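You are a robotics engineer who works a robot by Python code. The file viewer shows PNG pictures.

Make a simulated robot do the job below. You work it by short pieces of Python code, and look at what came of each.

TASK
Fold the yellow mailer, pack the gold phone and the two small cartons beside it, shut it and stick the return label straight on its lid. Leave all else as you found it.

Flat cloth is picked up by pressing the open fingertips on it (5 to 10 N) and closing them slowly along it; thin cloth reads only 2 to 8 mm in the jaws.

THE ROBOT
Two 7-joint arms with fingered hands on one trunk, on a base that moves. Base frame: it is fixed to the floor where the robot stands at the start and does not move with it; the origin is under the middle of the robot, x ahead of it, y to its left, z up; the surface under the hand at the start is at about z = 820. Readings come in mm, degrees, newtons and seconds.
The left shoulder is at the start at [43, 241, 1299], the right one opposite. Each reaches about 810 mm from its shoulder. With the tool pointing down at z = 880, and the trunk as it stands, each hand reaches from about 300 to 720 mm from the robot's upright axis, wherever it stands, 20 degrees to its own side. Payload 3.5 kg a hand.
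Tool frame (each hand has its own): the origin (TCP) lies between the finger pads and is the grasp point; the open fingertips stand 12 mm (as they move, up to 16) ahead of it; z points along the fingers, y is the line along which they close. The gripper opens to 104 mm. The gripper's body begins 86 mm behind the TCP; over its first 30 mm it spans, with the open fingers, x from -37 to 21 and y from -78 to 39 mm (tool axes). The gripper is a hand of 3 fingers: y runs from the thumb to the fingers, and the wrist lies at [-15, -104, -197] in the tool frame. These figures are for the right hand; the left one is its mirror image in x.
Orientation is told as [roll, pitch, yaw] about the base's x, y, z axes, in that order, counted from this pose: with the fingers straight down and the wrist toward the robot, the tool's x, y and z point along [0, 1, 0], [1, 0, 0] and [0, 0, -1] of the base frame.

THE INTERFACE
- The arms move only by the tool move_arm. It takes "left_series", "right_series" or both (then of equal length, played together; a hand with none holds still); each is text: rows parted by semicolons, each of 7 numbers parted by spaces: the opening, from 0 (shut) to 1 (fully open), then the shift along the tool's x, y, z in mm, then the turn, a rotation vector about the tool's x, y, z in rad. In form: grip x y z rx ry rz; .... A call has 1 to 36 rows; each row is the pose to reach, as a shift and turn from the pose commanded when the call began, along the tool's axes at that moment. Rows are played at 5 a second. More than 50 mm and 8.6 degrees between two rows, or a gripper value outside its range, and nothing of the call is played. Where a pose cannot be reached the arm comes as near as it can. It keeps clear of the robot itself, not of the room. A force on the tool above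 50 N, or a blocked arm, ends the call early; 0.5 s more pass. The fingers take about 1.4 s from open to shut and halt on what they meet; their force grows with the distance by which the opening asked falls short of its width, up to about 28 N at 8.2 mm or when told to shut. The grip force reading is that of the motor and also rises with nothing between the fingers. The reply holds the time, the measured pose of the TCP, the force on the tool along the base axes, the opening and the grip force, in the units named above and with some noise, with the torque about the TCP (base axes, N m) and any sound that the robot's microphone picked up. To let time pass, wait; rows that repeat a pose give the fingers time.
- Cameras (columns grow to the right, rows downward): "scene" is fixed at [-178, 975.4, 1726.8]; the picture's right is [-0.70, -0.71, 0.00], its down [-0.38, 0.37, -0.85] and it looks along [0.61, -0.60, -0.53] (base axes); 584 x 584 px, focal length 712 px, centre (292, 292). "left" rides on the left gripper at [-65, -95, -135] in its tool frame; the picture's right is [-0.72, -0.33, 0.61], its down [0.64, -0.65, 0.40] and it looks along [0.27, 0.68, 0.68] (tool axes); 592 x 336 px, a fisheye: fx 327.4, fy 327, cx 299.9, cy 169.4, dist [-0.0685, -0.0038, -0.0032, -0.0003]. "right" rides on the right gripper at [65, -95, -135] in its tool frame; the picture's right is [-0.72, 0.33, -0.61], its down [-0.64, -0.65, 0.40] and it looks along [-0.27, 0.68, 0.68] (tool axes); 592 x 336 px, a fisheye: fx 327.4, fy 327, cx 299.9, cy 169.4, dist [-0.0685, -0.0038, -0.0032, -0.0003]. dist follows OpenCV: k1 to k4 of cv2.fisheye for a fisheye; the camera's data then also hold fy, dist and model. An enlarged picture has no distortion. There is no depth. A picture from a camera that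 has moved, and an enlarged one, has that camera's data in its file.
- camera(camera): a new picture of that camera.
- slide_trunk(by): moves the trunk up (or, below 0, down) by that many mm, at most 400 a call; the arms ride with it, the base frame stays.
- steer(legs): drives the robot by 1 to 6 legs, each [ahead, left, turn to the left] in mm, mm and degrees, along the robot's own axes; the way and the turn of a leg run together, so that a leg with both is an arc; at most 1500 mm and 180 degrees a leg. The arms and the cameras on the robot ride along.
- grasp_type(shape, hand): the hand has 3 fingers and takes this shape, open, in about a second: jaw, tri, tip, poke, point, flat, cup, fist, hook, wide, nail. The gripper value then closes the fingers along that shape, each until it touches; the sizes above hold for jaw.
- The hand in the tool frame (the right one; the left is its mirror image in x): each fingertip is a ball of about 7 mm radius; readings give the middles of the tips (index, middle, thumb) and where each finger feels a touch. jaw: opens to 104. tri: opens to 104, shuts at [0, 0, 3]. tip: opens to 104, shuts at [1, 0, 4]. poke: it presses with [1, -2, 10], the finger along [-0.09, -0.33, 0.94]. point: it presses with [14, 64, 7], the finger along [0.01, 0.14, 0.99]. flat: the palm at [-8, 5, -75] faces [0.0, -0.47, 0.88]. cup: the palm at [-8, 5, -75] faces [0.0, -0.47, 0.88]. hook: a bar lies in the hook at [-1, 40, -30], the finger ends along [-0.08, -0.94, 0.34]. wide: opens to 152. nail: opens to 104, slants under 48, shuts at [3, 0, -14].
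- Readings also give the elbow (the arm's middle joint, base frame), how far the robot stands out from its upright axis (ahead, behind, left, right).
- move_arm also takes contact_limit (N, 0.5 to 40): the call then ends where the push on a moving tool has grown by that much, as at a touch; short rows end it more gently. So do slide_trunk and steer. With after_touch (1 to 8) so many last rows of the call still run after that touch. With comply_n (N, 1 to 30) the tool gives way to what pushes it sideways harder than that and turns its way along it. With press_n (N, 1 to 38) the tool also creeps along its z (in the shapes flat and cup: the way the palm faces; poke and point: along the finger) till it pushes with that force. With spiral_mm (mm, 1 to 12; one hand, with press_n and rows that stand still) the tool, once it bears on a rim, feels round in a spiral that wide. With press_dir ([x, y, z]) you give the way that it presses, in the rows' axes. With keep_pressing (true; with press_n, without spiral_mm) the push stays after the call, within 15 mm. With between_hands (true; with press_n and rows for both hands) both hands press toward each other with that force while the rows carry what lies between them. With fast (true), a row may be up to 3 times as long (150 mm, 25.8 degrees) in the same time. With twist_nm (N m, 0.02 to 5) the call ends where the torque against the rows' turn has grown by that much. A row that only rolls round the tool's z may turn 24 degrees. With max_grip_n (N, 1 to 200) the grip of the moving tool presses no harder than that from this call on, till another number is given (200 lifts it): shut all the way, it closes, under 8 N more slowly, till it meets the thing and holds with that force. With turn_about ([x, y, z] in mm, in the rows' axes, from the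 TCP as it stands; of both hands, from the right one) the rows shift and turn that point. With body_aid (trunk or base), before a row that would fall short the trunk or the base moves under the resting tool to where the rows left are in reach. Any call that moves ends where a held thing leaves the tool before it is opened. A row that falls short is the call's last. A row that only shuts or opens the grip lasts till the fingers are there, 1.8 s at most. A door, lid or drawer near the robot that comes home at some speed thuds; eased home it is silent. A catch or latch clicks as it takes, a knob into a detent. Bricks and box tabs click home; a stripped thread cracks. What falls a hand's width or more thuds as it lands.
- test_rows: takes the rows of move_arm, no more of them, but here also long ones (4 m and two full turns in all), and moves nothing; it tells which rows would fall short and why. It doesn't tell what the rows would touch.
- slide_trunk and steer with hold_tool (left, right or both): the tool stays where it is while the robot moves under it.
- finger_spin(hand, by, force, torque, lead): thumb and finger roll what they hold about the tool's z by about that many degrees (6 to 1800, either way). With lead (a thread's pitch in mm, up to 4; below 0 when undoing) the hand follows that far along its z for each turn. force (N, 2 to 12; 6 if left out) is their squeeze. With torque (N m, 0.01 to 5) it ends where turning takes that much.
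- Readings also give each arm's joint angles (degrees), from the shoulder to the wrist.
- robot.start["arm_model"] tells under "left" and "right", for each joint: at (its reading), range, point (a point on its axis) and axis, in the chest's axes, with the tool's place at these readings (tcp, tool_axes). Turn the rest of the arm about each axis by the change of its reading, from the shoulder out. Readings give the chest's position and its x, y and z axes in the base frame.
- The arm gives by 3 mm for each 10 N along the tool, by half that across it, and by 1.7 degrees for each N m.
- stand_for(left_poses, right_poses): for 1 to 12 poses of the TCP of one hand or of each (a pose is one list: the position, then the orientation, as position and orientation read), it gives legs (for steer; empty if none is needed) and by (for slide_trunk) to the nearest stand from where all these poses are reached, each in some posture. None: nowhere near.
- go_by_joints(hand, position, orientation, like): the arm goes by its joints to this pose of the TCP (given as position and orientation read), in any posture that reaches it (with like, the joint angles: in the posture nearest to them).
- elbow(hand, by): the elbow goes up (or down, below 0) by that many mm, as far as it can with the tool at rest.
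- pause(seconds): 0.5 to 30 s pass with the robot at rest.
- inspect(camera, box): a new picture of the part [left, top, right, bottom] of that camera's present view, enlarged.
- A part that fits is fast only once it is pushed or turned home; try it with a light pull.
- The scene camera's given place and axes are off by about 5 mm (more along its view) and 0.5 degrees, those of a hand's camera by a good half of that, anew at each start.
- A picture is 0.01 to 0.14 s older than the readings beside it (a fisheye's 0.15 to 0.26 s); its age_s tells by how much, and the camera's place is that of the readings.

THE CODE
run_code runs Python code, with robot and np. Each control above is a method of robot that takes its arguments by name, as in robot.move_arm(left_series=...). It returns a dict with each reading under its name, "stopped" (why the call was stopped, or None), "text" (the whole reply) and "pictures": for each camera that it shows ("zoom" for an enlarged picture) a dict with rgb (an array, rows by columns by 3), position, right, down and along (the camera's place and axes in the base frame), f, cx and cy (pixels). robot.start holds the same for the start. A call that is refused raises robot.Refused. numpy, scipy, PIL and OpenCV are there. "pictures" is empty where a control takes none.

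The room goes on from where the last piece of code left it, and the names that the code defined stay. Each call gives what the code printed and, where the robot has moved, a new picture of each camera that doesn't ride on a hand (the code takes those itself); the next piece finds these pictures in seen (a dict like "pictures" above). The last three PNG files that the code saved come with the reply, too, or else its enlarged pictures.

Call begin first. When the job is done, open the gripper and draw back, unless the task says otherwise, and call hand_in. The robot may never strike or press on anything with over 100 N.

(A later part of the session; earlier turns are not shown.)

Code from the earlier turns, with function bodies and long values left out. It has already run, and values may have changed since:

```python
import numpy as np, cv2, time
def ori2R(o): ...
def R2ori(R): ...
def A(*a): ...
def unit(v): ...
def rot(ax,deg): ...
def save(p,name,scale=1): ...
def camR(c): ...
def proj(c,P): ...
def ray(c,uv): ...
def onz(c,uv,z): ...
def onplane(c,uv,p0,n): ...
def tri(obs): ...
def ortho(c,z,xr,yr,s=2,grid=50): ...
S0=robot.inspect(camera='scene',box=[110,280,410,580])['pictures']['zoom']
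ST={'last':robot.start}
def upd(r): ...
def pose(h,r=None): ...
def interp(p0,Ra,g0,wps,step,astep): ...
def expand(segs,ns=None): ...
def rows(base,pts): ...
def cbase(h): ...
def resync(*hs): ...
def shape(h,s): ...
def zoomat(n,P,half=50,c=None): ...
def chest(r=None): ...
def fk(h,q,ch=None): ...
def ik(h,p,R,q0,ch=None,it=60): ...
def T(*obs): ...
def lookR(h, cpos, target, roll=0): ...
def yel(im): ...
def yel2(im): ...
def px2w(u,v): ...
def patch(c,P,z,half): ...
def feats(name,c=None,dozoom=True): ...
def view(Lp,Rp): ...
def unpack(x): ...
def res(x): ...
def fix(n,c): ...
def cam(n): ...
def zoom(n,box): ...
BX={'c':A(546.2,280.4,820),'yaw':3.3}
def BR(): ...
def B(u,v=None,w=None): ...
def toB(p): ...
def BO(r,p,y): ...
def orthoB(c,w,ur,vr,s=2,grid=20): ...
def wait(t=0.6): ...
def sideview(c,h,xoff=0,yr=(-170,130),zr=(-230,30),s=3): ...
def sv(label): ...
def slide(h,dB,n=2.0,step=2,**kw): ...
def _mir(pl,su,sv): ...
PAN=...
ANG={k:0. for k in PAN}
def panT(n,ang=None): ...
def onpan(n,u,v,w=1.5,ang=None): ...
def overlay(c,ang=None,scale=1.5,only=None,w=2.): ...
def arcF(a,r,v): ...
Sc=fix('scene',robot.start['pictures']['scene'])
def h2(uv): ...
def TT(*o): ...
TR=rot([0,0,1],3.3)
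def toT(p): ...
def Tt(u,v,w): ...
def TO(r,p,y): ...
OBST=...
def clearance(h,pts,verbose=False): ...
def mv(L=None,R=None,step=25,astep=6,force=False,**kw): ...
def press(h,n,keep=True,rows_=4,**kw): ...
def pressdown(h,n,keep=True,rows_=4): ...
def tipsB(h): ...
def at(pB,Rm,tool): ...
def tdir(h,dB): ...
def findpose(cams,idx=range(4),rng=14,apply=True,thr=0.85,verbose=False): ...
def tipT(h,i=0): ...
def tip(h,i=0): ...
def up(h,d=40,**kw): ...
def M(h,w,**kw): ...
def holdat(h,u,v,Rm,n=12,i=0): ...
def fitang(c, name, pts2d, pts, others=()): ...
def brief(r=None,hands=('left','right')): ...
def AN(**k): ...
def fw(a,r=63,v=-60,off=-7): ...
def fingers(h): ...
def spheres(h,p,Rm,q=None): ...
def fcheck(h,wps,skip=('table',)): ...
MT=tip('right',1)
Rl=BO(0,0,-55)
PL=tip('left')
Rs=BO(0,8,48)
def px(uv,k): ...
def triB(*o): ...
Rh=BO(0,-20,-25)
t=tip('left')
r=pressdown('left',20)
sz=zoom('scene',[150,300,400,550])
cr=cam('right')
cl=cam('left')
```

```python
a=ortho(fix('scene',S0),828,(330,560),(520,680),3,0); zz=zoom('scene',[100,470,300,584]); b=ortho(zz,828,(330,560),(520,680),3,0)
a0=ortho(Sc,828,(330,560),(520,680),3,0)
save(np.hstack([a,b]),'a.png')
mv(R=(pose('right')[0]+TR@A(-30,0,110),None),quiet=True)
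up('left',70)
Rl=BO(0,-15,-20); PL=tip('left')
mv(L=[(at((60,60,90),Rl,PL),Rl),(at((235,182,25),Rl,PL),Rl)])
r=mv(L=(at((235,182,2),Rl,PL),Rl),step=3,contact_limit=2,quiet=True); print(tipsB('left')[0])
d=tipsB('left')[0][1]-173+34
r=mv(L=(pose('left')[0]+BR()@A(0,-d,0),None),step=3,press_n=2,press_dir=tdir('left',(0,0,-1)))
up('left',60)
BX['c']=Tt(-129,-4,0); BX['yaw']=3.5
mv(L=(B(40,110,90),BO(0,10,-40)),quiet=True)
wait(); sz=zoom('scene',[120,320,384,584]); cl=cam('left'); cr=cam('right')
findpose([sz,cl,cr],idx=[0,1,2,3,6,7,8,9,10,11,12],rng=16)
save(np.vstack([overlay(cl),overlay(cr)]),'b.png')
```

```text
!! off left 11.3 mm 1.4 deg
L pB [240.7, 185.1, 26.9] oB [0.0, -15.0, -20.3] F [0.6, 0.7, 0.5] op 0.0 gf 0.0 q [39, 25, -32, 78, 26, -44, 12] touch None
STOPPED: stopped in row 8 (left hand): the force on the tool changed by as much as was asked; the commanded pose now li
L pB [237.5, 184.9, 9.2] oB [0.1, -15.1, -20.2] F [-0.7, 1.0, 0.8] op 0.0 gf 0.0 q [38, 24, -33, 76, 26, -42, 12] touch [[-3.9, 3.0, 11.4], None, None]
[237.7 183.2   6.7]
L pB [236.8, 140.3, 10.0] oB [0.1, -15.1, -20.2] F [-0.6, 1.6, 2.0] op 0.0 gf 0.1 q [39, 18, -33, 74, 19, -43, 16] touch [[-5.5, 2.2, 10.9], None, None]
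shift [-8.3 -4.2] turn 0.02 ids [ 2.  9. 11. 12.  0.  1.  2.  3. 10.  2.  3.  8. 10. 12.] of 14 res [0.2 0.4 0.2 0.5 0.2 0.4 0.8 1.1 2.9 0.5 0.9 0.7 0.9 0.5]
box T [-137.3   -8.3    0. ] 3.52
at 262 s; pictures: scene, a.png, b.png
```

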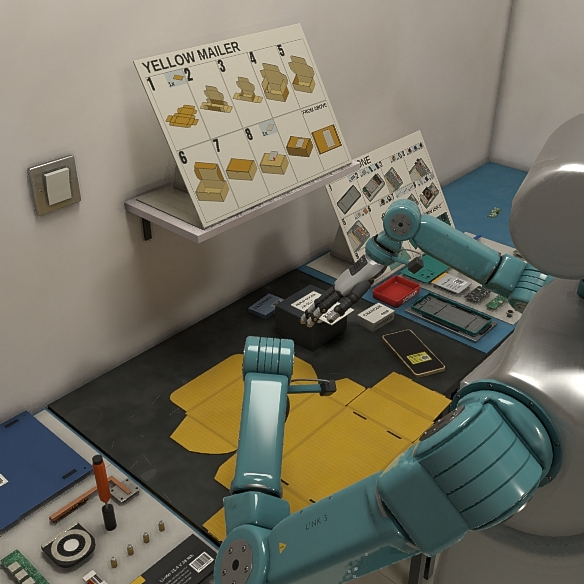

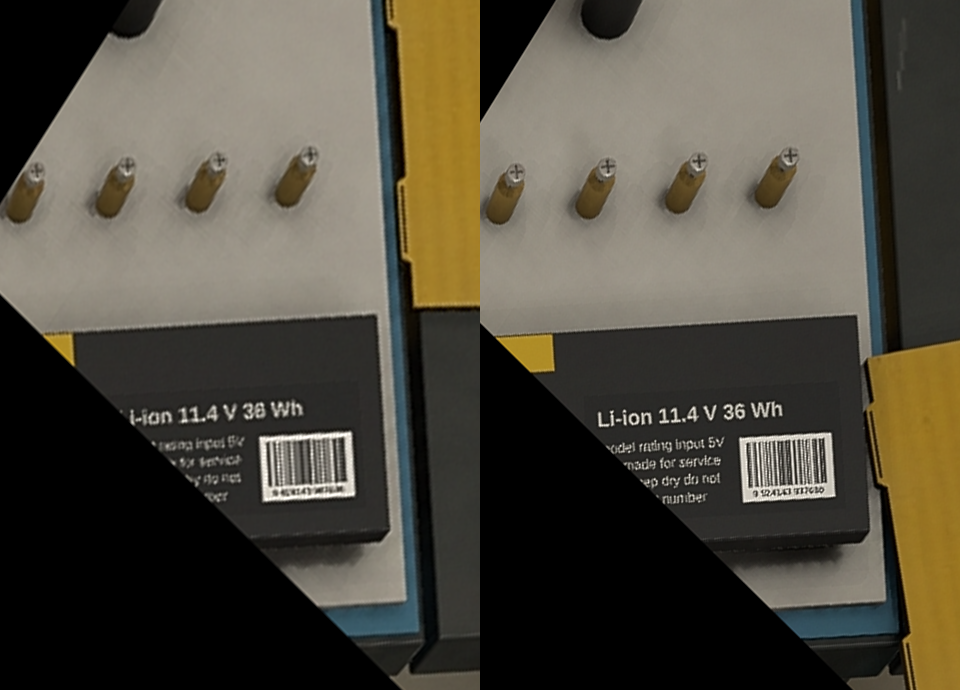

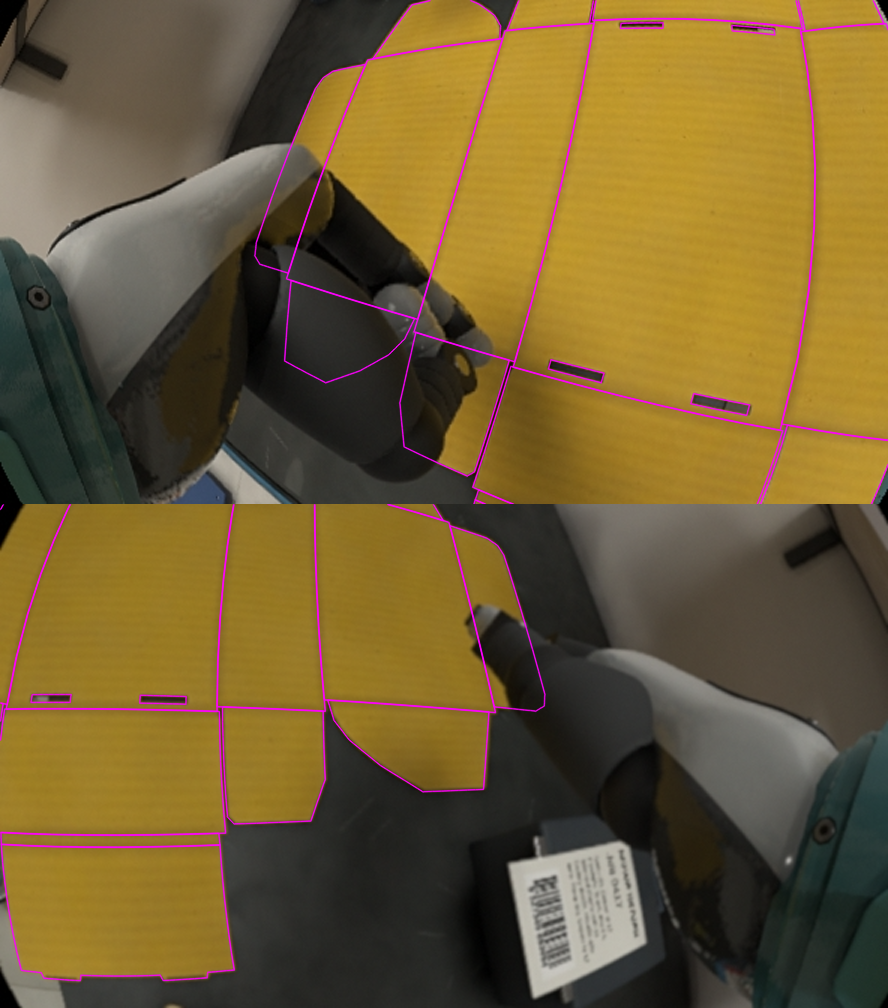

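```python
lib8=r'''
CH={'nail':[[(8,30,-74),(3,56,-39),(1,45,-18),(.6,28,-14)],[(-12,31,-74),(-10,31,-31),(-9,3,-33),(-9,-4,-47)],[(3,-28,-90),(1,-47,-55),(1,-51,-21),(1.3,-29,-15)]],
 'poke':[[(8,30,-74),(4,19,-33),(3,10,-11),(2,1,3.5)],[(-12,31,-74),(-10,33,-32),(-9,4,-32),(-9,-4,-47)],[(3,-28,-90),(4,-44,-54),(5,-20,-28),(6,-3,-41)]],
 'point':[[(8,30,-74),(11,56,-39),(13,62,-14),(14.5,63,1)],[(-12,31,-74),(-10,26,-35),(-10,-2,-42),(-10.5,-7.5,-57)],[(3,-28,-90),(8,-17,-55),(14,12,-27),(18,31,-27)]],
 'flat':[[(8,30,-74),(9,62,-48),(10,81,-31),(11,93,-20)],[(-12,31,-74),(-12,70,-51),(-12,93,-32),(-12,106,-20)],[(3,-28,-90),(20,5,-72),(32,36,-55),(40,56,-47)]],
 'jaw1':[[(8,30,-74),(6,47,-35),(6,55,-11),(6,58,3)],[(-12,31,-74),(-11,62,-43),(-11,64,-15),(-11,59,4)],[(3,-28,-90),(1,-48,-55),(0,-57,-20),(0,-59,2)]],
 'jaw.4':[[(8,30,-74),(6,43,-34),(6,37,-9),(6,28,4)],[(-12,31,-74),(-11,50,-37),(-11,41,-11),(-11,28,4)],[(3,-28,-90),(1,-42,-55),(0,-38,-17),(1,-29,4)]],
 'jaw0':[[(8,30,-74),(6,20,-33),(6,12,-9),(6,6,4)],[(-12,31,-74),(-11,31,-32),(-11,17,-10),(-11,6,4)],[(3,-28,-90),(1,-29,-54),(0,-14,-17),(0,-7,3)]]}
def chain(shape_,g=None):
    if shape_=='jaw':
        a,b,t=(('jaw0','jaw.4',g/.4) if g<.4 else ('jaw.4','jaw1',(g-.4)/.6)); return np.array(CH[a])*(1-t)+np.array(CH[b])*t
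    return np.array(CH[shape_],float)
def handS(h,shape_,g=None):
    sx=1 if h=='right' else -1; out=[]
    for f,ch in zip('IMT',chain(shape_,g)):
        for j in range(3):
            for k in (1/3,2/3,1.):
                r=(14 if (f=='T' and j==0 and k<1) else 8.5) if not(j==2) else 7.3
                out.append(((ch[j]+(ch[j+1]-ch[j])*k)*A(sx,1,1),r,f+str(j)+('t' if (j==2 and k==1) else '')))
    for i,(a,r) in enumerate([((6,28,-80),13),((-12,28,-80),13),((6,5,-92),17),((-12,5,-92),17),((-3,-25,-108),26),((-8,-55,-128),38),((-12,-80,-163),46),((-15,-104,-197),50),((65,-95,-138),22),((35,-85,-150),15)]):
        out.append((A(a[0]*sx,a[1],a[2]),r,('palm' if i<5 else 'wrist' if i<8 else 'cam')))
    return out
def polydist(P,poly):
    # P (n,3) in flat panel coords; returns distance to the slab and the side
    poly=np.array(poly,float); q=P[:,:2]; d=np.full(len(P),1e9); ins=np.zeros(len(P),bool)
    for i in range(len(poly)):
        a,b=poly[i],poly[(i+1)%len(poly)]; t=np.clip((q-a)@(b-a)/((b-a)@(b-a)),0,1); d=np.minimum(d,np.linalg.norm(q-a-t[:,None]*(b-a),axis=1))
        if a[1]!=b[1]: ins^=((a[1]>q[:,1])!=(b[1]>q[:,1]))&(q[:,0]<(b[0]-a[0])*(q[:,1]-a[1])/(b[1]-a[1])+a[0])
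    d[ins]=0; return np.hypot(d,np.maximum(np.abs(P[:,2]-1)-1,0)),np.sign(P[:,2]-1)
def near(h,p,Rm,shape_,ang,g=None,lim=8,obst=True):
    S=handS(h,shape_,g); W=np.array([p+Rm@c for c,r,n in S]); C=toB(W); rr=np.array([s[1] for s in S]); out={}
    for n in PAN:
        Rp,tp=panT(n,ang); d,sd=polydist((C-tp)@Rp,PAN[n][3]); d=d-rr
        for i in np.where(d<lim)[0]:
            k=S[i][2]+':'+n+('+' if sd[i]>0 else '-'); out[k]=min(out.get(k,99),int(round(d[i])))
    if obst:
        t=toT(W)
        for n,(lo,hi) in OBST.items():
            d=np.linalg.norm(np.maximum(np.maximum(A(*lo)-t,t-A(*hi)),0),axis=1)-rr; i=d.argmin()
            if d[i]<(20 if n!='table' else lim): out[S[i][2]+':'+n]=int(round(d[i]))
    return out
def hands_gap(pl,Rl,sl,pr,Rr,sr,gl=None,gr=None):
    a=handS('left',sl,gl); b=handS('right',sr,gr)
    Pa=np.array([pl+Rl@c for c,r,n in a]); Pb=np.array([pr+Rr@c for c,r,n in b])
    D=np.linalg.norm(Pa[:,None]-Pb[None],axis=2)-np.array([s[1] for s in a])[:,None]-np.array([s[1] for s in b])[None]
    i,j=np.unravel_index(D.argmin(),D.shape); return round(D.min()),a[i][2],b[j][2]
def AN(**k): a=dict(ANG); a.update(k); return a
def px(uv,k): return (np.array(uv,float)+.5)/k-.5
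def triB(*o):
    P,e=tri([(c,px(uv,k)) for c,uv,k in o]); return toB(P).round(1),e
'''
open('lib8.py','w').write(lib8); exec(lib8)
upd(robot.steer(legs=[[-40,0,0]])); resync()
shape('right','nail'); mv(R=(None,None,0.4),hold=1,quiet=True)
TH=A(1.3,-29,-15)
def bw(a):
    e=min(a/25,1); ang=AN(back=a,lid=9*e,dustR=12*e)
    s=np.clip((a-15)/45,0,1)
    b=np.interp(a,[0,25,60,118],[0,32,58,85])
    Rm=BR()@rot([0,-1,0],b)@ori2R([0,-24,50+40*s])
    return at(onpan('dustR',194+10*s,-145-7*s,-7.5,ang),Rm,TH),Rm,ang
Rh=BO(0,-15,-25); ph=at((-10,-20,9),Rh,PL)
for a in (12,25,40,60,80,100,118):
    p,Rm,ang=bw(a); print(a,toB(p).round(),near('right',p,Rm,'nail',ang),'| L',near('left',ph,Rh,'poke',ang,lim=15,obst=False),hands_gap(ph,Rh,'poke',p,Rm,'nail'))
mv(R=[bw(a)[:2] for a in range(12,119,8)],test=True)
```

```text
12 [ 214. -122.   29.] {'T1:dustR-': 7, 'T2:dustR-': 2, 'T2t:dustR-': 0} | L {'I1:floor+': 15, 'I2:floor+': 5, 'I2t:floor+': 0} (139, 'palm', 'cam')
25 [ 197. -120.   68.] {'T2:dustR-': 3, 'T2t:dustR-': 0} | L {'I1:floor+': 15, 'I2:floor+': 5, 'I2t:floor+': 0} (154, 'palm', 'cam')
40 [ 173. -119.   95.] {'T1:dustR-': 7, 'T2:dustR-': 3, 'T2t:dustR-': 0} | L {'I1:floor+': 15, 'I2:floor+': 5, 'I2t:floor+': 0} (134, 'palm', 'palm')
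60 [ 132. -120.  118.] {'T1:dustR-': 5, 'T2:dustR-': 3, 'T2t:dustR-': 0} | L {'I1:floor+': 15, 'I2:floor+': 5, 'I2t:floor+': 0} (94, 'palm', 'I0')
80 [  89. -120.  131.] {'T1:dustR-': 5, 'T2:dustR-': 3, 'T2t:dustR-': 0} | L {'I1:floor+': 15, 'I2:floor+': 5, 'I2t:floor+': 0} (67, 'palm', 'I0')
100 [  44. -120.  128.] {'M1:dustR+': 5, 'T1:dustR+': 8, 'T1:dustR-': 5, 'T2:dustR-': 3, 'T2t:dustR-': 0} | L {'I1:floor+': 15, 'I2:floor+': 5, 'I2t:floor+': 0} (50, 'palm', 'I1')
118 [   6. -120.  112.] {'M1:dustR+': 1, 'M2:dustR+': 4, 'M2t:dustR+': 7, 'T1:dustR-': 5, 'T2:dustR-': 3, 'T2t:dustR-': 0} | L {'I1:floor+': 15, 'I2:floor+': 5, 'I2t:floor+': 0, 'M0:lid+': 7, 'palm:lid+': -2} (44, 'palm', 'I1')
  [chk] right {} reach 547 ikerr 0.3 [  -1.   22.   -4.  109.  101.  -52. -161.]
every row is in reach
right fingertips at the last pose, as now bent (base frame): [[401.0, 163.0, 936.0], [388.0, 119.0, 948.0], [426.0, 112.0, 934.0]]
at 267 s; pictures: scene
```

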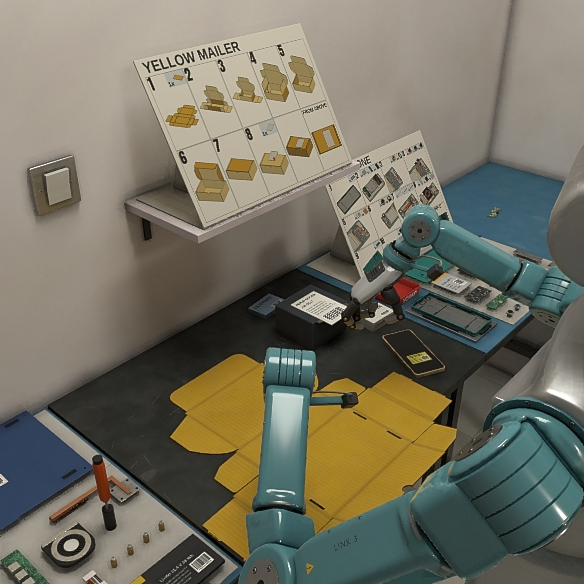

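```python
Rl=BO(0,0,-55); PL=tip('left')
mv(L=[(at((-112,25,60),Rl,PL),Rl),(at((-112,25,32),Rl,PL),Rl)],quiet=True)
Rk=BO(0,-28,50); TH=tip('right',2); print(TH)
mv(R=(at((170,-168,130),Rk,TH),Rk))
r=mv(L=(at((-113,25,5),Rl,PL),Rl),step=2.5,hold=3); print(tipsB('left')[0])
wait(); cr=cam('right'); sz=zoom('scene',[150,300,400,550]); save(cr,'a.png',2); save(sz,'b.png',1.5)
```

```text
[  1.1 -29.  -14.6]
R pB [191.6, -143.6, 131.5] oB [-0.0, -27.9, 49.9] F [-0.4, -0.2, 0.2] op 42.6 gf 0.1 q [46, 20, -17, 71, 73, -58, -50] touch None
L pB [-110.2, 27.6, 9.4] oB [-0.1, 0.2, -55.1] F [-0.47, 0.2, 1.09] op 0.0 gf 0.0 q [23, 24, -55, 121, 24, -72, 9] touch [[-5.4, 5.3, 10.4], None, None]
[-110.9   25.5    6.9]
at 274 s; pictures: scene, a.png, b.png
```

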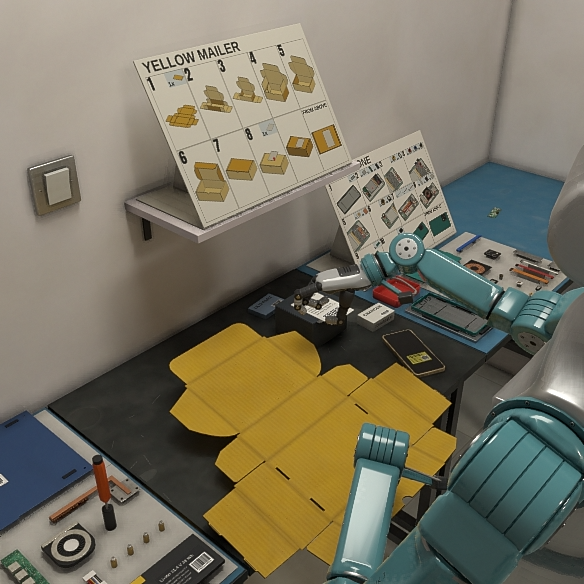

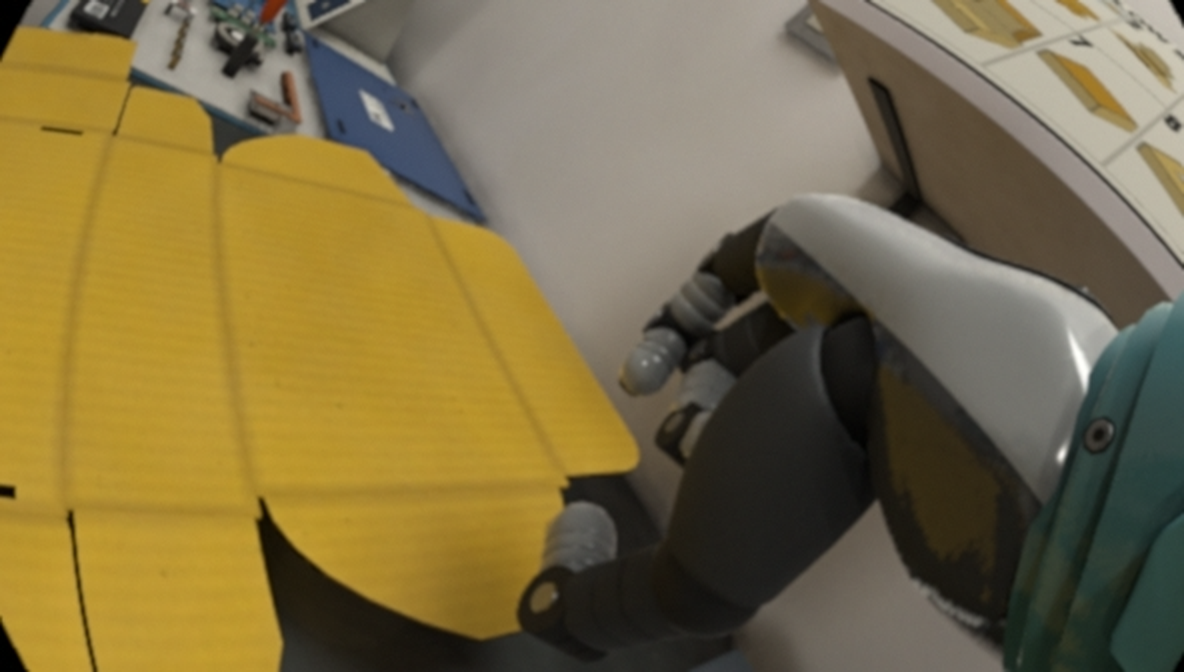

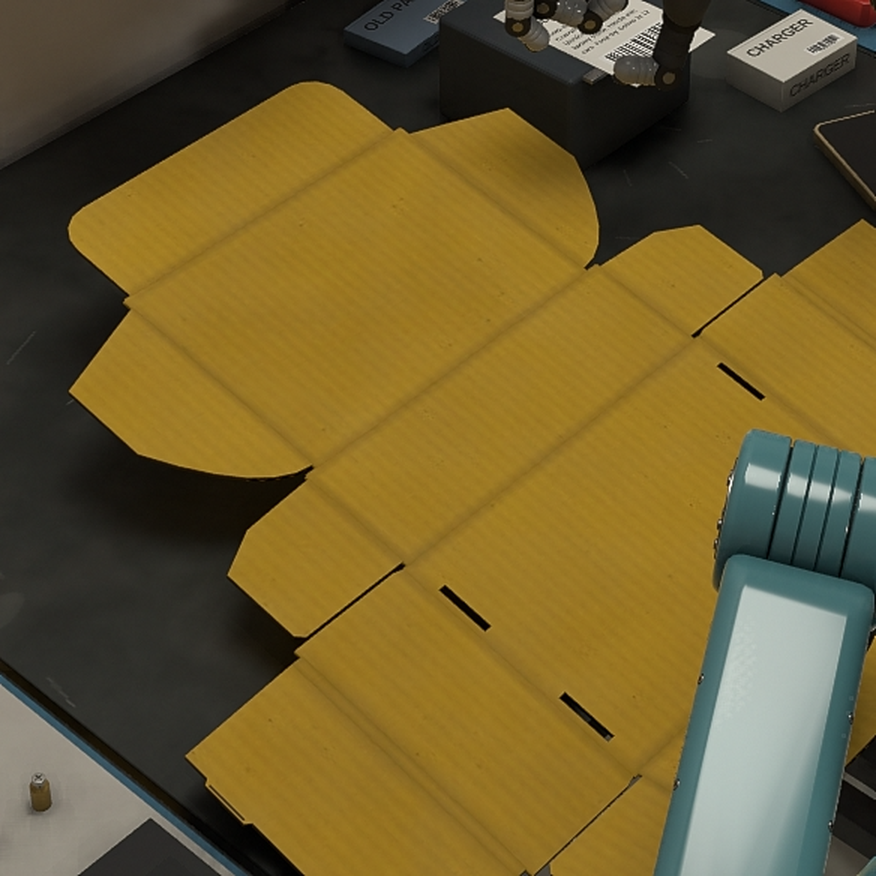

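```python
P1,e=triB((cr,(482,638),2),(sz,(574,156),1.5)); print('dust near corner',P1,e)
P2,e=triB((cr,(262,497),2),(sz,(584,269),1.5)); print('notch root',P2,e)
P3,e=triB((cr,(566,477),2),(sz,(400,128),1.5)); print('lid corner',P3,e)
eu=unit(P3-P2); nrm=unit(np.cross(eu,[0,1,0])); tilt=np.degrees(np.arcsin(eu[2])); print(eu,nrm,tilt)
def fl(u,v,w): return P1+eu*(u-209)+A(0,1,0)*(v+167.5)+nrm*(w-2)
Rk=BR()@rot([0,-1,0],tilt)@ori2R([0,-26,50])
s0=fl(174,-163,-9); s1=fl(195,-144,-9); print(s0,s1)
mv(R=[(at(s0+A(0,0,35),Rk,TH),Rk)],quiet=True)
mv(R=[(at(s0,Rk,TH),Rk),(at(s1,Rk,TH),Rk)],step=5,contact_limit=3); print(tipsB('right'))
wait(); save(cam('right'),'a.png',2); save(zoom('scene',[230,310,380,460]),'b.png',1.5)
```

```text
dust near corner [ 203.5 -166.7   57.9] [0.5, 0.5]
notch root [ 143.8 -105.2   42.7] [0.5, 0.5]
lid corner [ 280.8 -102.2   74.9] [0.3, 0.3]
[0.97325195 0.02131209 0.22874973] [-0.2288017   0.          0.97347305] 13.22347419958697
[ 171.95300043 -162.94592303   39.18555593] [ 192.39129136 -143.49836921   43.98930023]
R pB [212.8, -119.6, 49.4] oB [-12.0, -33.8, 55.6] F [-0.3, -0.5, 0.2] op 42.6 gf 0.0 q [42, 11, -14, 56, 81, -44, -82] touch None
[[ 218.3 -104.4   76.5]
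 [ 195.5 -143.4   87.2]
 [ 190.8 -143.1   45.7]]
at 279 s; pictures: scene, a.png, b.png
```

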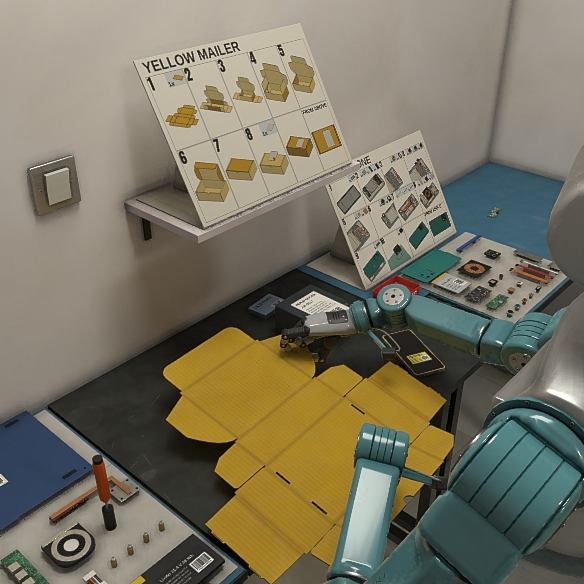

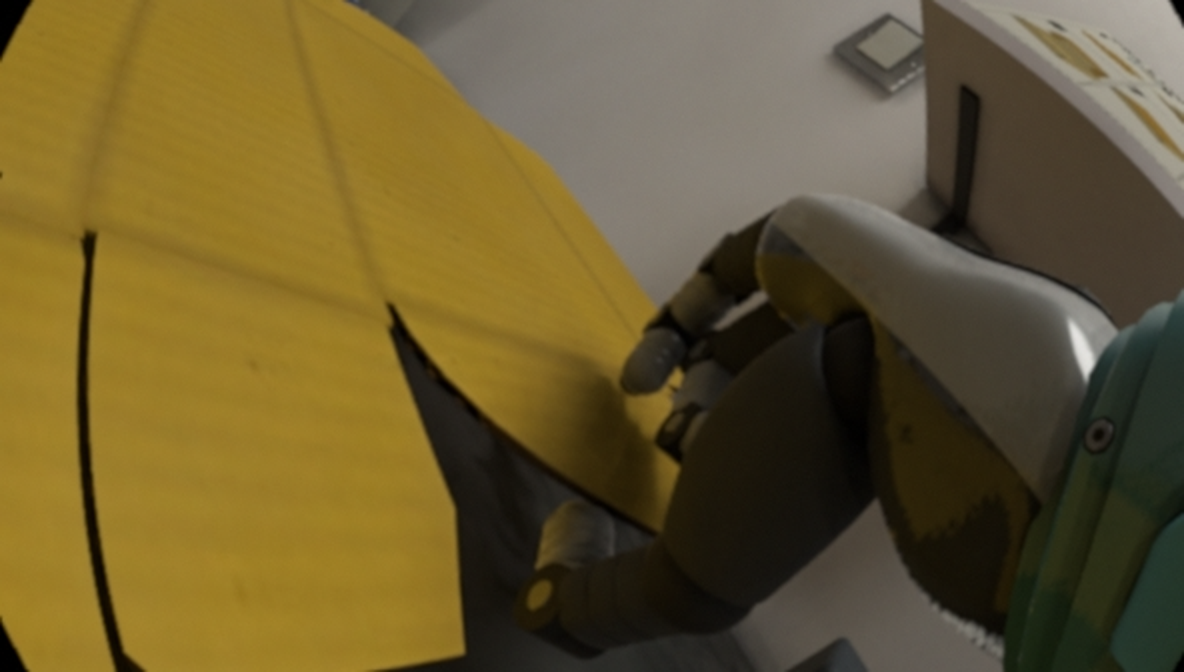

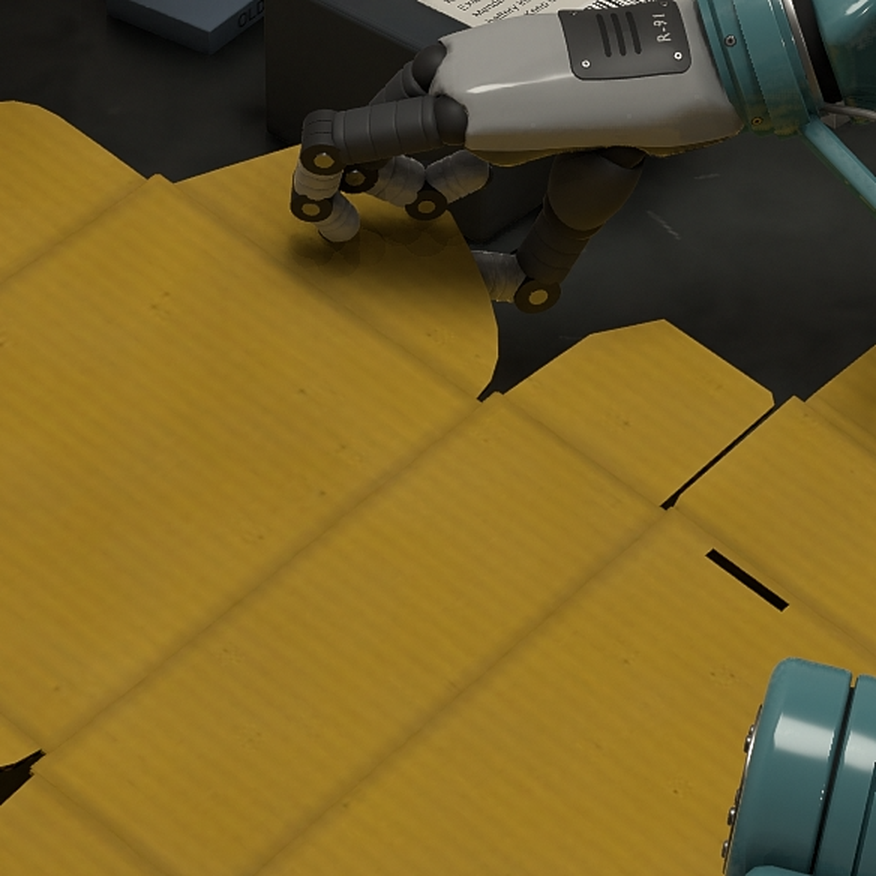

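```python
s2=s1+A(4,4,0)
mv(R=(at(s2,Rk,TH),Rk),step=2,quiet=True)
mv(L=(at((-112,25,36),Rl,PL),Rl),step=3,quiet=True)
wait(); brief(); save(cam('right'),'a.png',2); save(zoom('scene',[150,300,400,550]),'b.png',1.5)
Rh=BO(0,-32,-25)
mv(L=[(at((-90,20,70),Rl,PL),Rl),(at((-12,-20,50),Rh,PL),Rh),(at((-12,-20,5),Rh,PL),Rh)],test=True)
```

```text
L pB [-108.5, 28.0, 40.1] oB [0.2, 0.1, -55.0] F [-0.11, 0.25, -0.22] op 0.0 gf 0.0 q [26, 24, -54, 125, 26, -78, 11] touch None
R pB [216.0, -115.1, 49.1] oB [-12.0, -33.8, 55.6] F [0.33, -0.05, -0.32] op 41.6 gf 0.1 q [43, 11, -14, 54, 81, -44, -82] touch [None, None, [2.0, -22.6, -20.2]]
  [chk] left {} reach 399 ikerr 0.1 [  5.   9. -46. 105. -31. -37.  39.]
every row is in reach
left fingertips at the last pose, as now bent (base frame): [[399.0, 244.0, 825.0], [376.0, 266.0, 865.0], [374.0, 251.0, 861.0]]
at 283 s; pictures: scene, a.png, b.png
```

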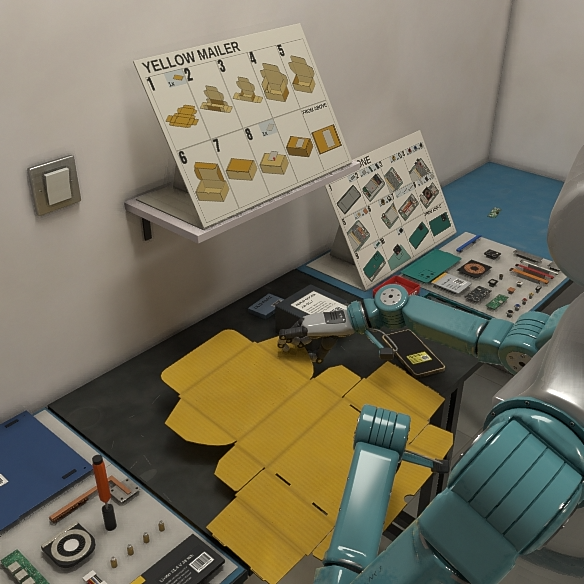

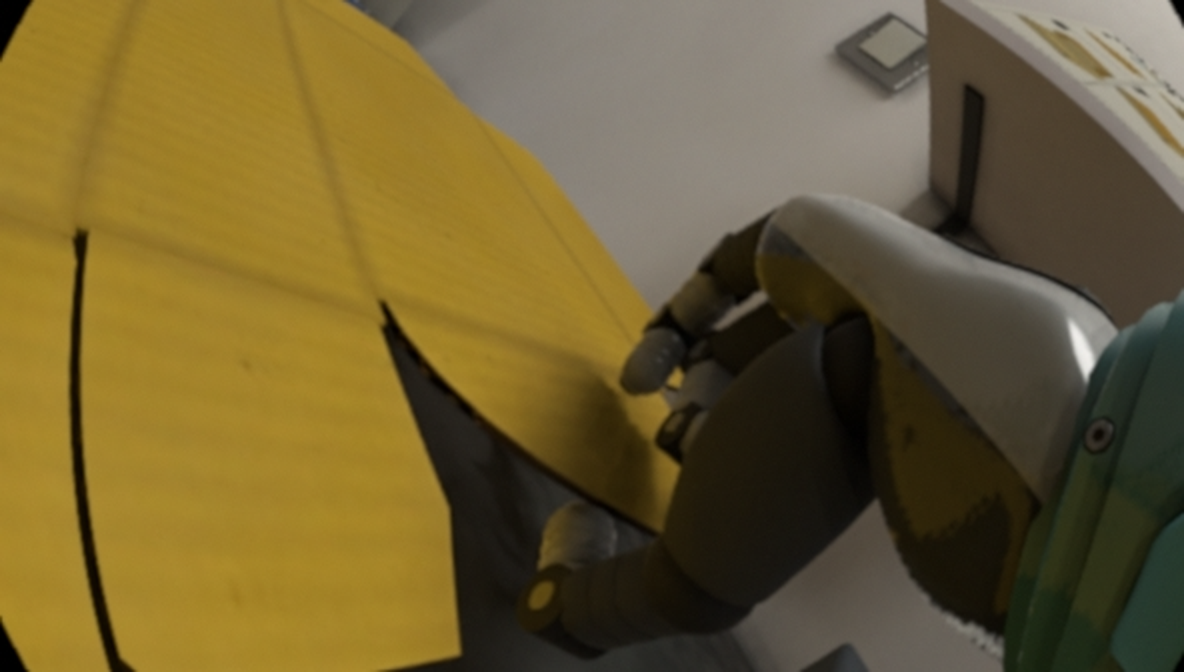

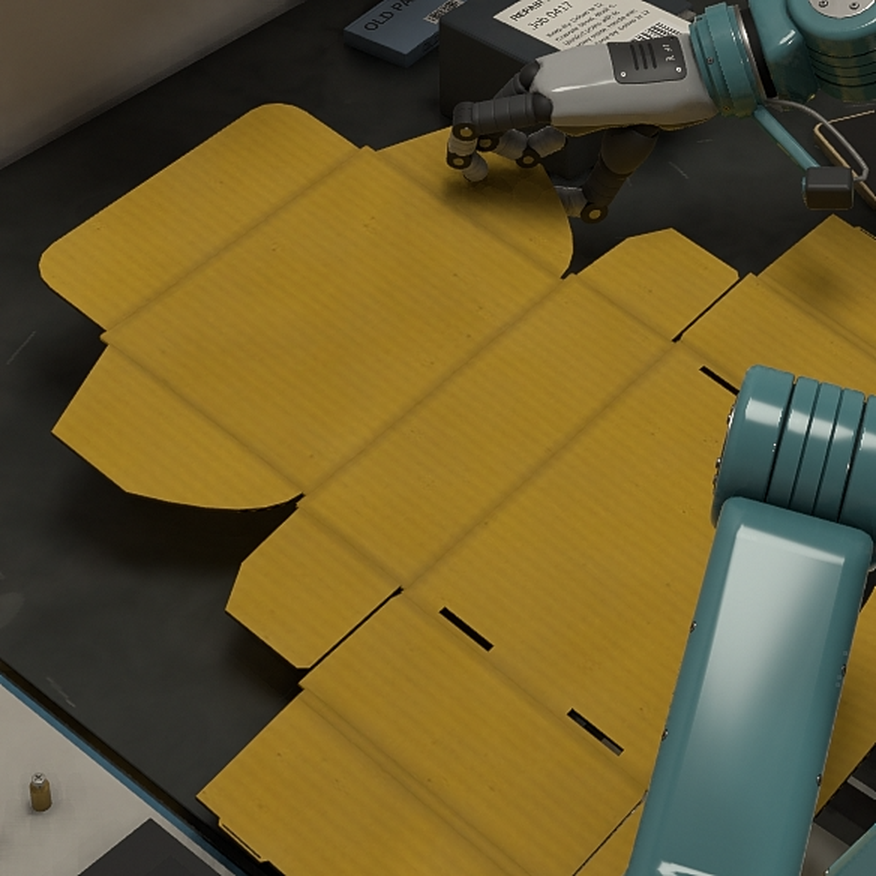

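```python
mv(L=[(at((-90,20,70),Rl,PL),Rl),(at((-8,-20,40),Rh,PL),Rh)],quiet=True)
r=mv(L=(at((-8,-20,2),Rh,PL),Rh),step=2,contact_limit=6)
r=pressdown('left',20); brief(r); print(tipsB('left')[0])
wait(); sz=zoom('scene',[150,300,400,550]); cr=cam('right'); cl=cam('left')
f=B(-44,-100,0); BX['c']=f+rot([0,0,1],3)@(BX['c']-f); BX['yaw']+=3
findpose([sz,cl,cr],idx=[0,1,2,3,6,7,8],rng=16)
ANG.update(back=17,lid=6,dustR=8); print(tipsB('right'))
save(overlay(cr,scale=2),'a.png'); save(overlay(sz),'b.png')
```

```text
STOPPED: stopped in row 19 (left hand): the force on the tool changed by as much as was asked; the commanded pose now l
L pB [-8.0, -14.6, 10.1] oB [-0.3, -32.3, -24.8] F [0.0, -0.6, 2.8] op 0.0 gf 0.0 q [5, 8, -44, 105, -30, -36, 37] touch [[-1.7, -2.0, 7.7], None, None]
L pB [-8.8, -16.2, 9.2] oB [-0.3, -33.0, -25.0] F [-3.41, 1.31, 14.59] op 0.0 gf 0.0 q [4, 7, -44, 104, -30, -34, 37] touch [[-2.2, 2.2, 8.8], None, None]
R pB [215.2, -115.0, 49.2] oB [-12.1, -33.8, 55.7] F [-0.22, 0.21, 0.17] op 41.3 gf 0.0 q [43, 11, -14, 54, 81, -44, -82] touch None
[ -6.7 -19.    7.1]
shift [1.7 5.8] turn 1.84 ids [0. 1. 8. 2. 3.] of 5 res [0.7 0.7 1.4 1.8 0.8]
box T [-141.2   -0.2    0. ] 8.36
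[[ 214.8 -126.5   76.4]
 [ 188.8 -163.4   87.1]
 [ 185.3 -162.4   44.9]]
at 292 s; pictures: scene, a.png, b.png
```

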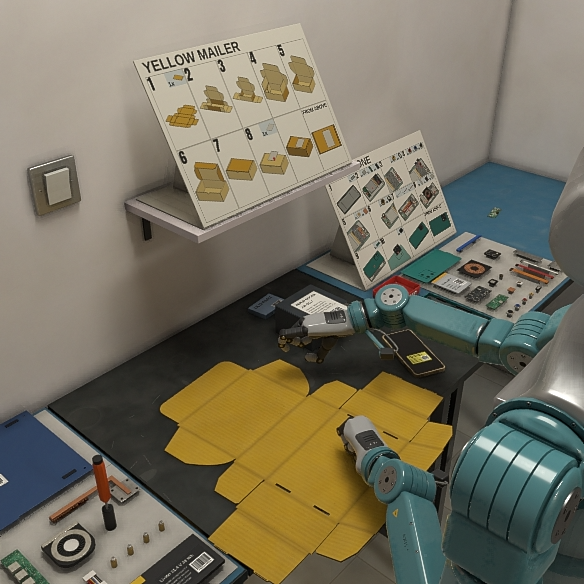

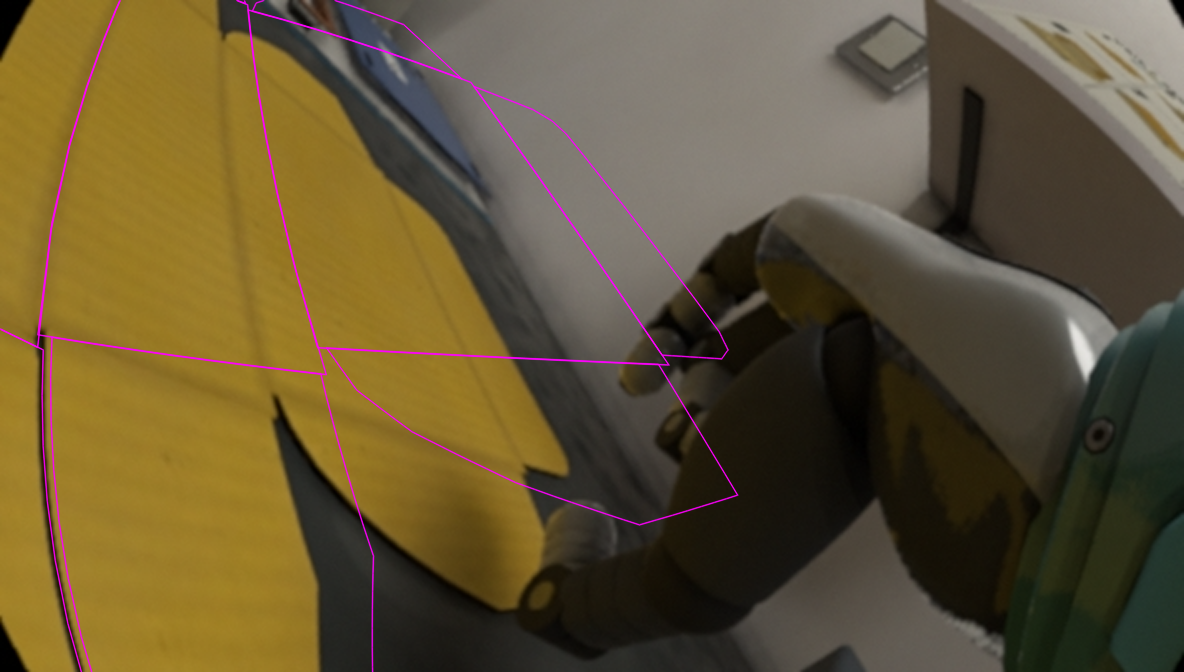

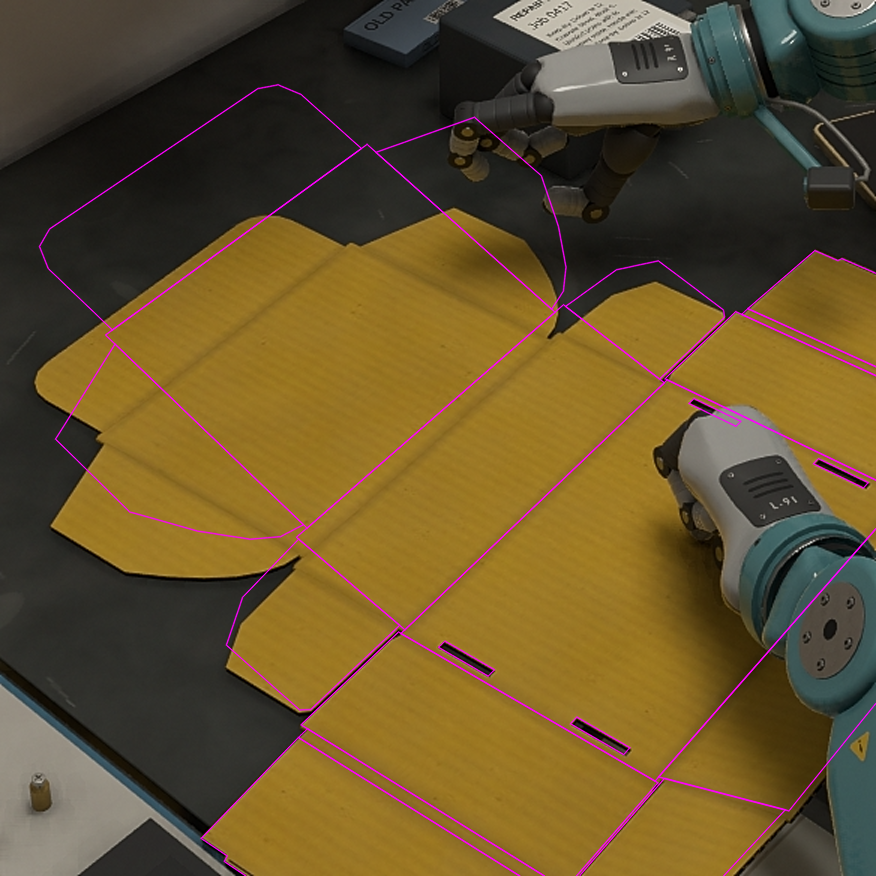

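```python
ANG.update(back=0,lid=0,dustR=0)
mv(R=(pose('right')[0]+TR@A(-60,-10,90),BO(0,-10,40)),quiet=True)
up('left',70); resync()
Rl=BO(0,-15,-20); PL=tip('left')
mv(L=[(at((60,60,90),Rl,PL),Rl),(at((235,182,25),Rl,PL),Rl)],quiet=True)
r=mv(L=(at((235,182,2),Rl,PL),Rl),step=3,contact_limit=2,quiet=True); print(tipsB('left')[0])
d=tipsB('left')[0][1]-173+30
r=mv(L=(pose('left')[0]+BR()@A(0,-d,0),None),step=3,press_n=2,press_dir=tdir('left',(0,0,-1)),quiet=True)
up('left',60)
BX['c']=Tt(-144,-8,0); BX['yaw']=3.8
mv(L=(B(60,110,90),BO(0,10,-50)),quiet=True)
wait(); sz=zoom('scene',[120,320,384,584]); cl=cam('left'); cr=cam('right')
findpose([sz,cl,cr],idx=[0,1,2,3,6,7,8,9,10,11,12],rng=16)
save(np.vstack([overlay(cl),overlay(cr)]),'b.png')
# reverse folding: the floor turns about the back crease
def revT(a):
    Ri=rot([0,1,0],a); h=A(74,0,1.5); return Ri,h-Ri@h
def rev(a,P): Ri,t=revT(a); return Ri@np.asarray(P,float)+t
def near_rev(h,p,Rm,shape_,a,ang,**kw):
    Ri,t=revT(a); pb=Ri.T@(toB(p)-t); Rb=BR()@Ri.T@BR().T@Rm
    return near(h,B(pb),Rb,shape_,dict(ang,back=a),obst=False,**kw)
for yaw,pit in ((-100,0),(-110,10),(-95,15)):
    Rh=BO(0,pit,yaw); ph=at((115,20,9),Rh,PL)
    print(yaw,pit,[near_rev('left',ph,Rh,'poke',a,AN(front=28),lim=25) for a in (60,72)])
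    mv(L=(ph,Rh),test=True)
```

```text
!! off left 14.1 mm 1.3 deg
STOPPED: stopped in row 8 (left hand): the force on the tool changed by as much as was asked; the commanded pose now li
L pB [235.7, 183.6, 10.3] oB [-0.1, -15.1, -19.9] F [0.0, -0.9, 0.7] op 0.0 gf 0.0 q [42, 18, -30, 66, 27, -40, 5] touch [[-5.4, 3.4, 11.1], None, None]
[235.7 181.4   7.4]
shift [-4.6 -0.3] turn -1.13 ids [ 2.  6.  9. 10. 11. 12.  0.  1.  2. 10.  0.  2. 11.] of 13 res [0.9 1.3 0.8 2.3 0.9 0.7 1.8 1.7 2.6 1.7 0.4 1.2 0.8]
box T [-148.6   -8.3    0. ] 2.67
-100 0 [{'I1:back+': 13, 'I2:back+': 4, 'I2t:back+': -1, 'I2t:lid+': 24}, {'cam:floor+': 20, 'cam:front+': 18, 'I1:back+': 13, 'I2:back+': 4, 'I2t:back+': -1, 'I2t:lid+': 24, 'cam:earFL+': 17, 'cam:sideL+': 19}]
  [chk] left {} reach 583 ikerr 0.3 [ 71.  -9. -42.  13.  73. -73. -93.]
every row is in reach
left fingertips at the last pose, as now bent (base frame): [[512.0, 290.0, 828.0], [523.0, 292.0, 878.0], [508.0, 293.0, 872.0]]
-110 10 [{'I1:back+': 11, 'I2:back+': 3, 'I2t:back+': -1, 'I2t:lid+': 24}, {'cam:front+': 24, 'I1:back+': 11, 'I2:back+': 3, 'I2t:back+': -1, 'I2t:lid+': 24, 'cam:earFL+': 25}]
  [chk] left {} reach 593 ikerr 7.3 [ 72. -12. -49.  15.  67. -76. -93.]
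left hand would fall short: row 11 (row 11: the arm is stretched; short by 8.0 mm and 3.0 degrees; the last pose is in reach with the trunk moved by -100.0 mm; with body_aid the robot looks for a place from which the rows are in reach)
left fingertips at the last pose, as now bent (base frame): [[512.0, 290.0, 828.0], [521.0, 282.0, 878.0], [507.0, 286.0, 871.0]]
-95 15 [{'I1:back+': 9, 'I2:back+': 3, 'I2t:back+': -1, 'M0:back+': 24, 'I2t:lid+': 24}, {'cam:floor+': 17, 'cam:front+': 1, 'I1:back+': 9, 'I2:back+': 3, 'I2t:back+': -1, 'M0:back+': 24, 'I2t:lid+': 24, 'cam:earFL+': 18}]
  [chk] left {} reach 579 ikerr 0.2 [ 69. -10. -50.  25.  60. -74. -71.]
every row is in reach
left fingertips at the last pose, as now bent (base frame): [[512.0, 290.0, 828.0], [522.0, 280.0, 877.0], [508.0, 281.0, 871.0]]
at 308 s; pictures: scene, b.png
```

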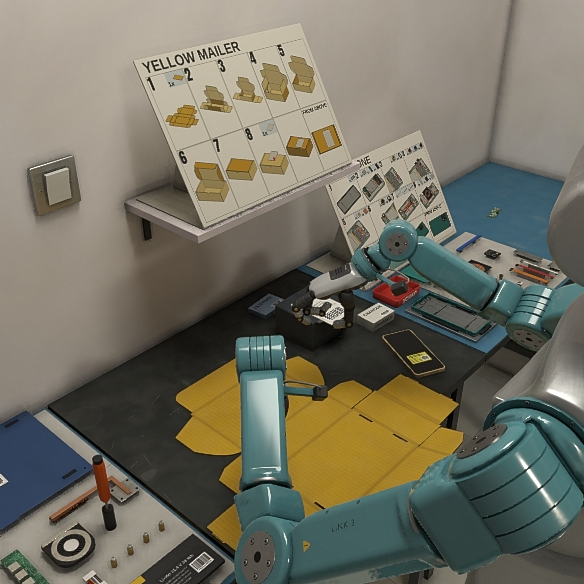

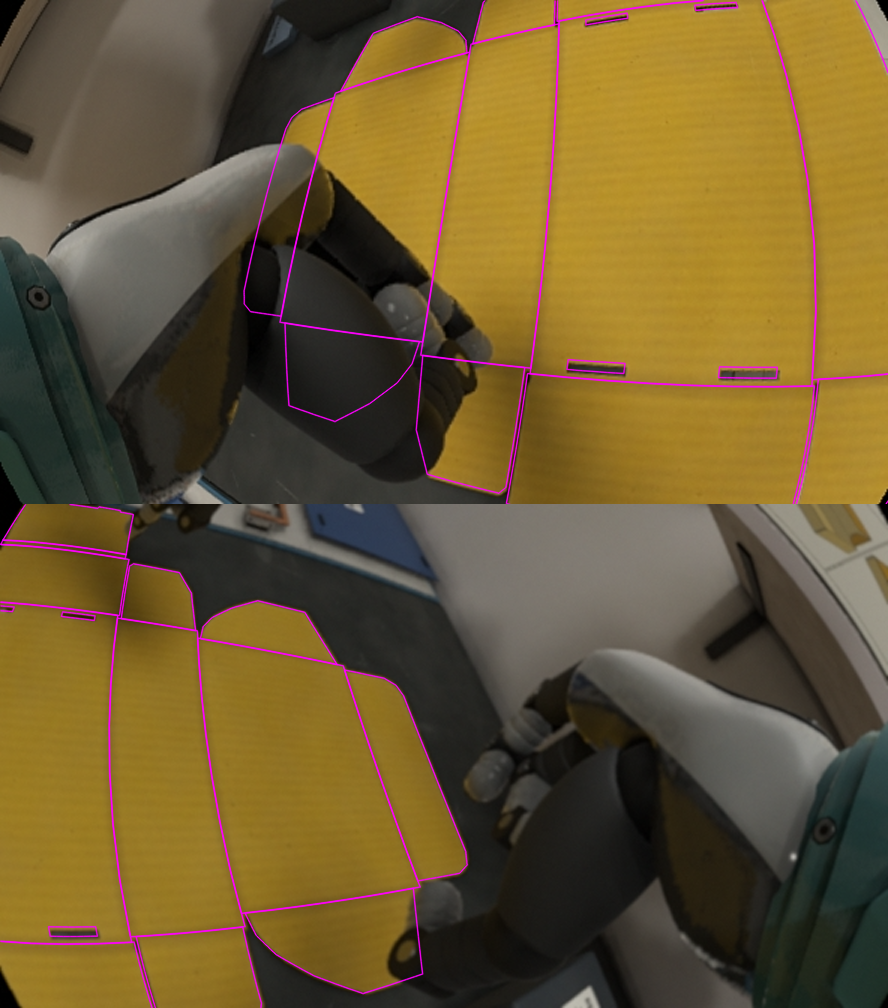

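```python
def armnear(h,ang,a=None,q=None,lim=40):
    q=q if q is not None else ST['last'][h+'_joint angles']; pts=fk(h,q)[2]
    W=np.array([pts[5]+(pts[3]-pts[5])*t for t in np.linspace(0,1,8)]); C=toB(W); out={}
    if a is not None:
        Ri,t=revT(a); C=(C-t)@Ri; ang=dict(ang,back=a)
    for n in PAN:
        Rp,tp=panT(n,ang); d=polydist((C-tp)@Rp,PAN[n][3])[0].min()-45
        if d<lim: out[n]=round(d)
    return out
upd(robot.steer(legs=[[25,0,0]])); resync()
Rh=BO(0,0,-100)
mv(L=(at((115,10,50),Rh,PL),Rh))
holdat('left',115,10,Rh,20)
print([armnear('left',AN(front=28),a) for a in (40,60,70)])
TH=tip('right',2)
def rw(a,r=61):
    ang=AN(front=21+7*min(a/20,1)); Rm=BO(0,-8+8*min(a/30,1),35)
    return at(rev(a,onpan('front',-74-r,-55,-7.5,ang)),Rm,TH),Rm,ang
for a in (0,20,40,62):
    p,Rm,ang=rw(a); print(a,toB(p).round(),near_rev('right',p,Rm,'nail',a,ang),hands_gap(*pose('left'),'poke',p,Rm,'nail'))
p0,R0_,_=rw(0); pre=p0+BR()@A(-20,-5,-2)
path=[(pre+A(40,0,90),R0_),(pre+A(0,0,40),R0_),(pre,R0_)]
mv(R=path+[rw(a)[:2] for a in range(0,63,6)],test=True)
```

```text
L pB [115.1, 9.3, 54.9] oB [0.1, -0.1, -100.0] F [-0.1, 0.4, -0.2] op 0.0 gf 0.1 q [60, 2, -44, 52, 70, -81, -69] touch None
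STOPPED: stopped in row 5 (left hand): the force on the tool changed by as much as was asked; the commanded pose now li
L pB [115.7, 9.1, 13.6] oB [0.0, -0.1, -99.8] F [-0.3, -0.3, 1.0] op 0.0 gf 0.2 q [59, -1, -44, 43, 69, -77, -76] touch [[-5.4, 4.1, 10.7], None, None]
hold left [114.5   7.7   9.9] [-3.5, -1.4, 21.3]
[{}, {'front': 21, 'earFL': -6}, {'front': 1, 'earFL': -25, 'sideL': 40}]
0 [-109.  -39.    5.] {'I2t:front+': 7, 'T1:front-': 4, 'T2:front-': 1, 'T2t:front-': 0} (160, 'palm', 'I0')
20 [-88. -40.  79.] {'T2:front-': 4, 'T2t:front-': 0} (131, 'palm', 'I0')
40 [-47. -40. 136.] {'T2:front-': 5, 'T2t:front-': 0} (106, 'palm', 'I1')
62 [ 19. -40. 179.] {'T2:front-': 7, 'T2t:front-': 1} (72, 'wrist', 'I0')
  [chk] right {} reach 441 ikerr 0.0 [  36.    8.  -31.  126.   24. -108.   13.]
right hand would fall short: row 13, 14, 15, 16, 17 (row 13: the arm would meet the robot's body; short by 21.0 mm and 0.0 degrees; another posture of the arm reaches the last pose; with body_aid the robot looks for a place from which the rows are in reach)
right fingertips at the last pose, as now bent (base frame): [[435.0, 241.0, 1009.0], [416.0, 214.0, 1042.0], [390.0, 207.0, 1010.0]]
at 315 s; pictures: scene
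```

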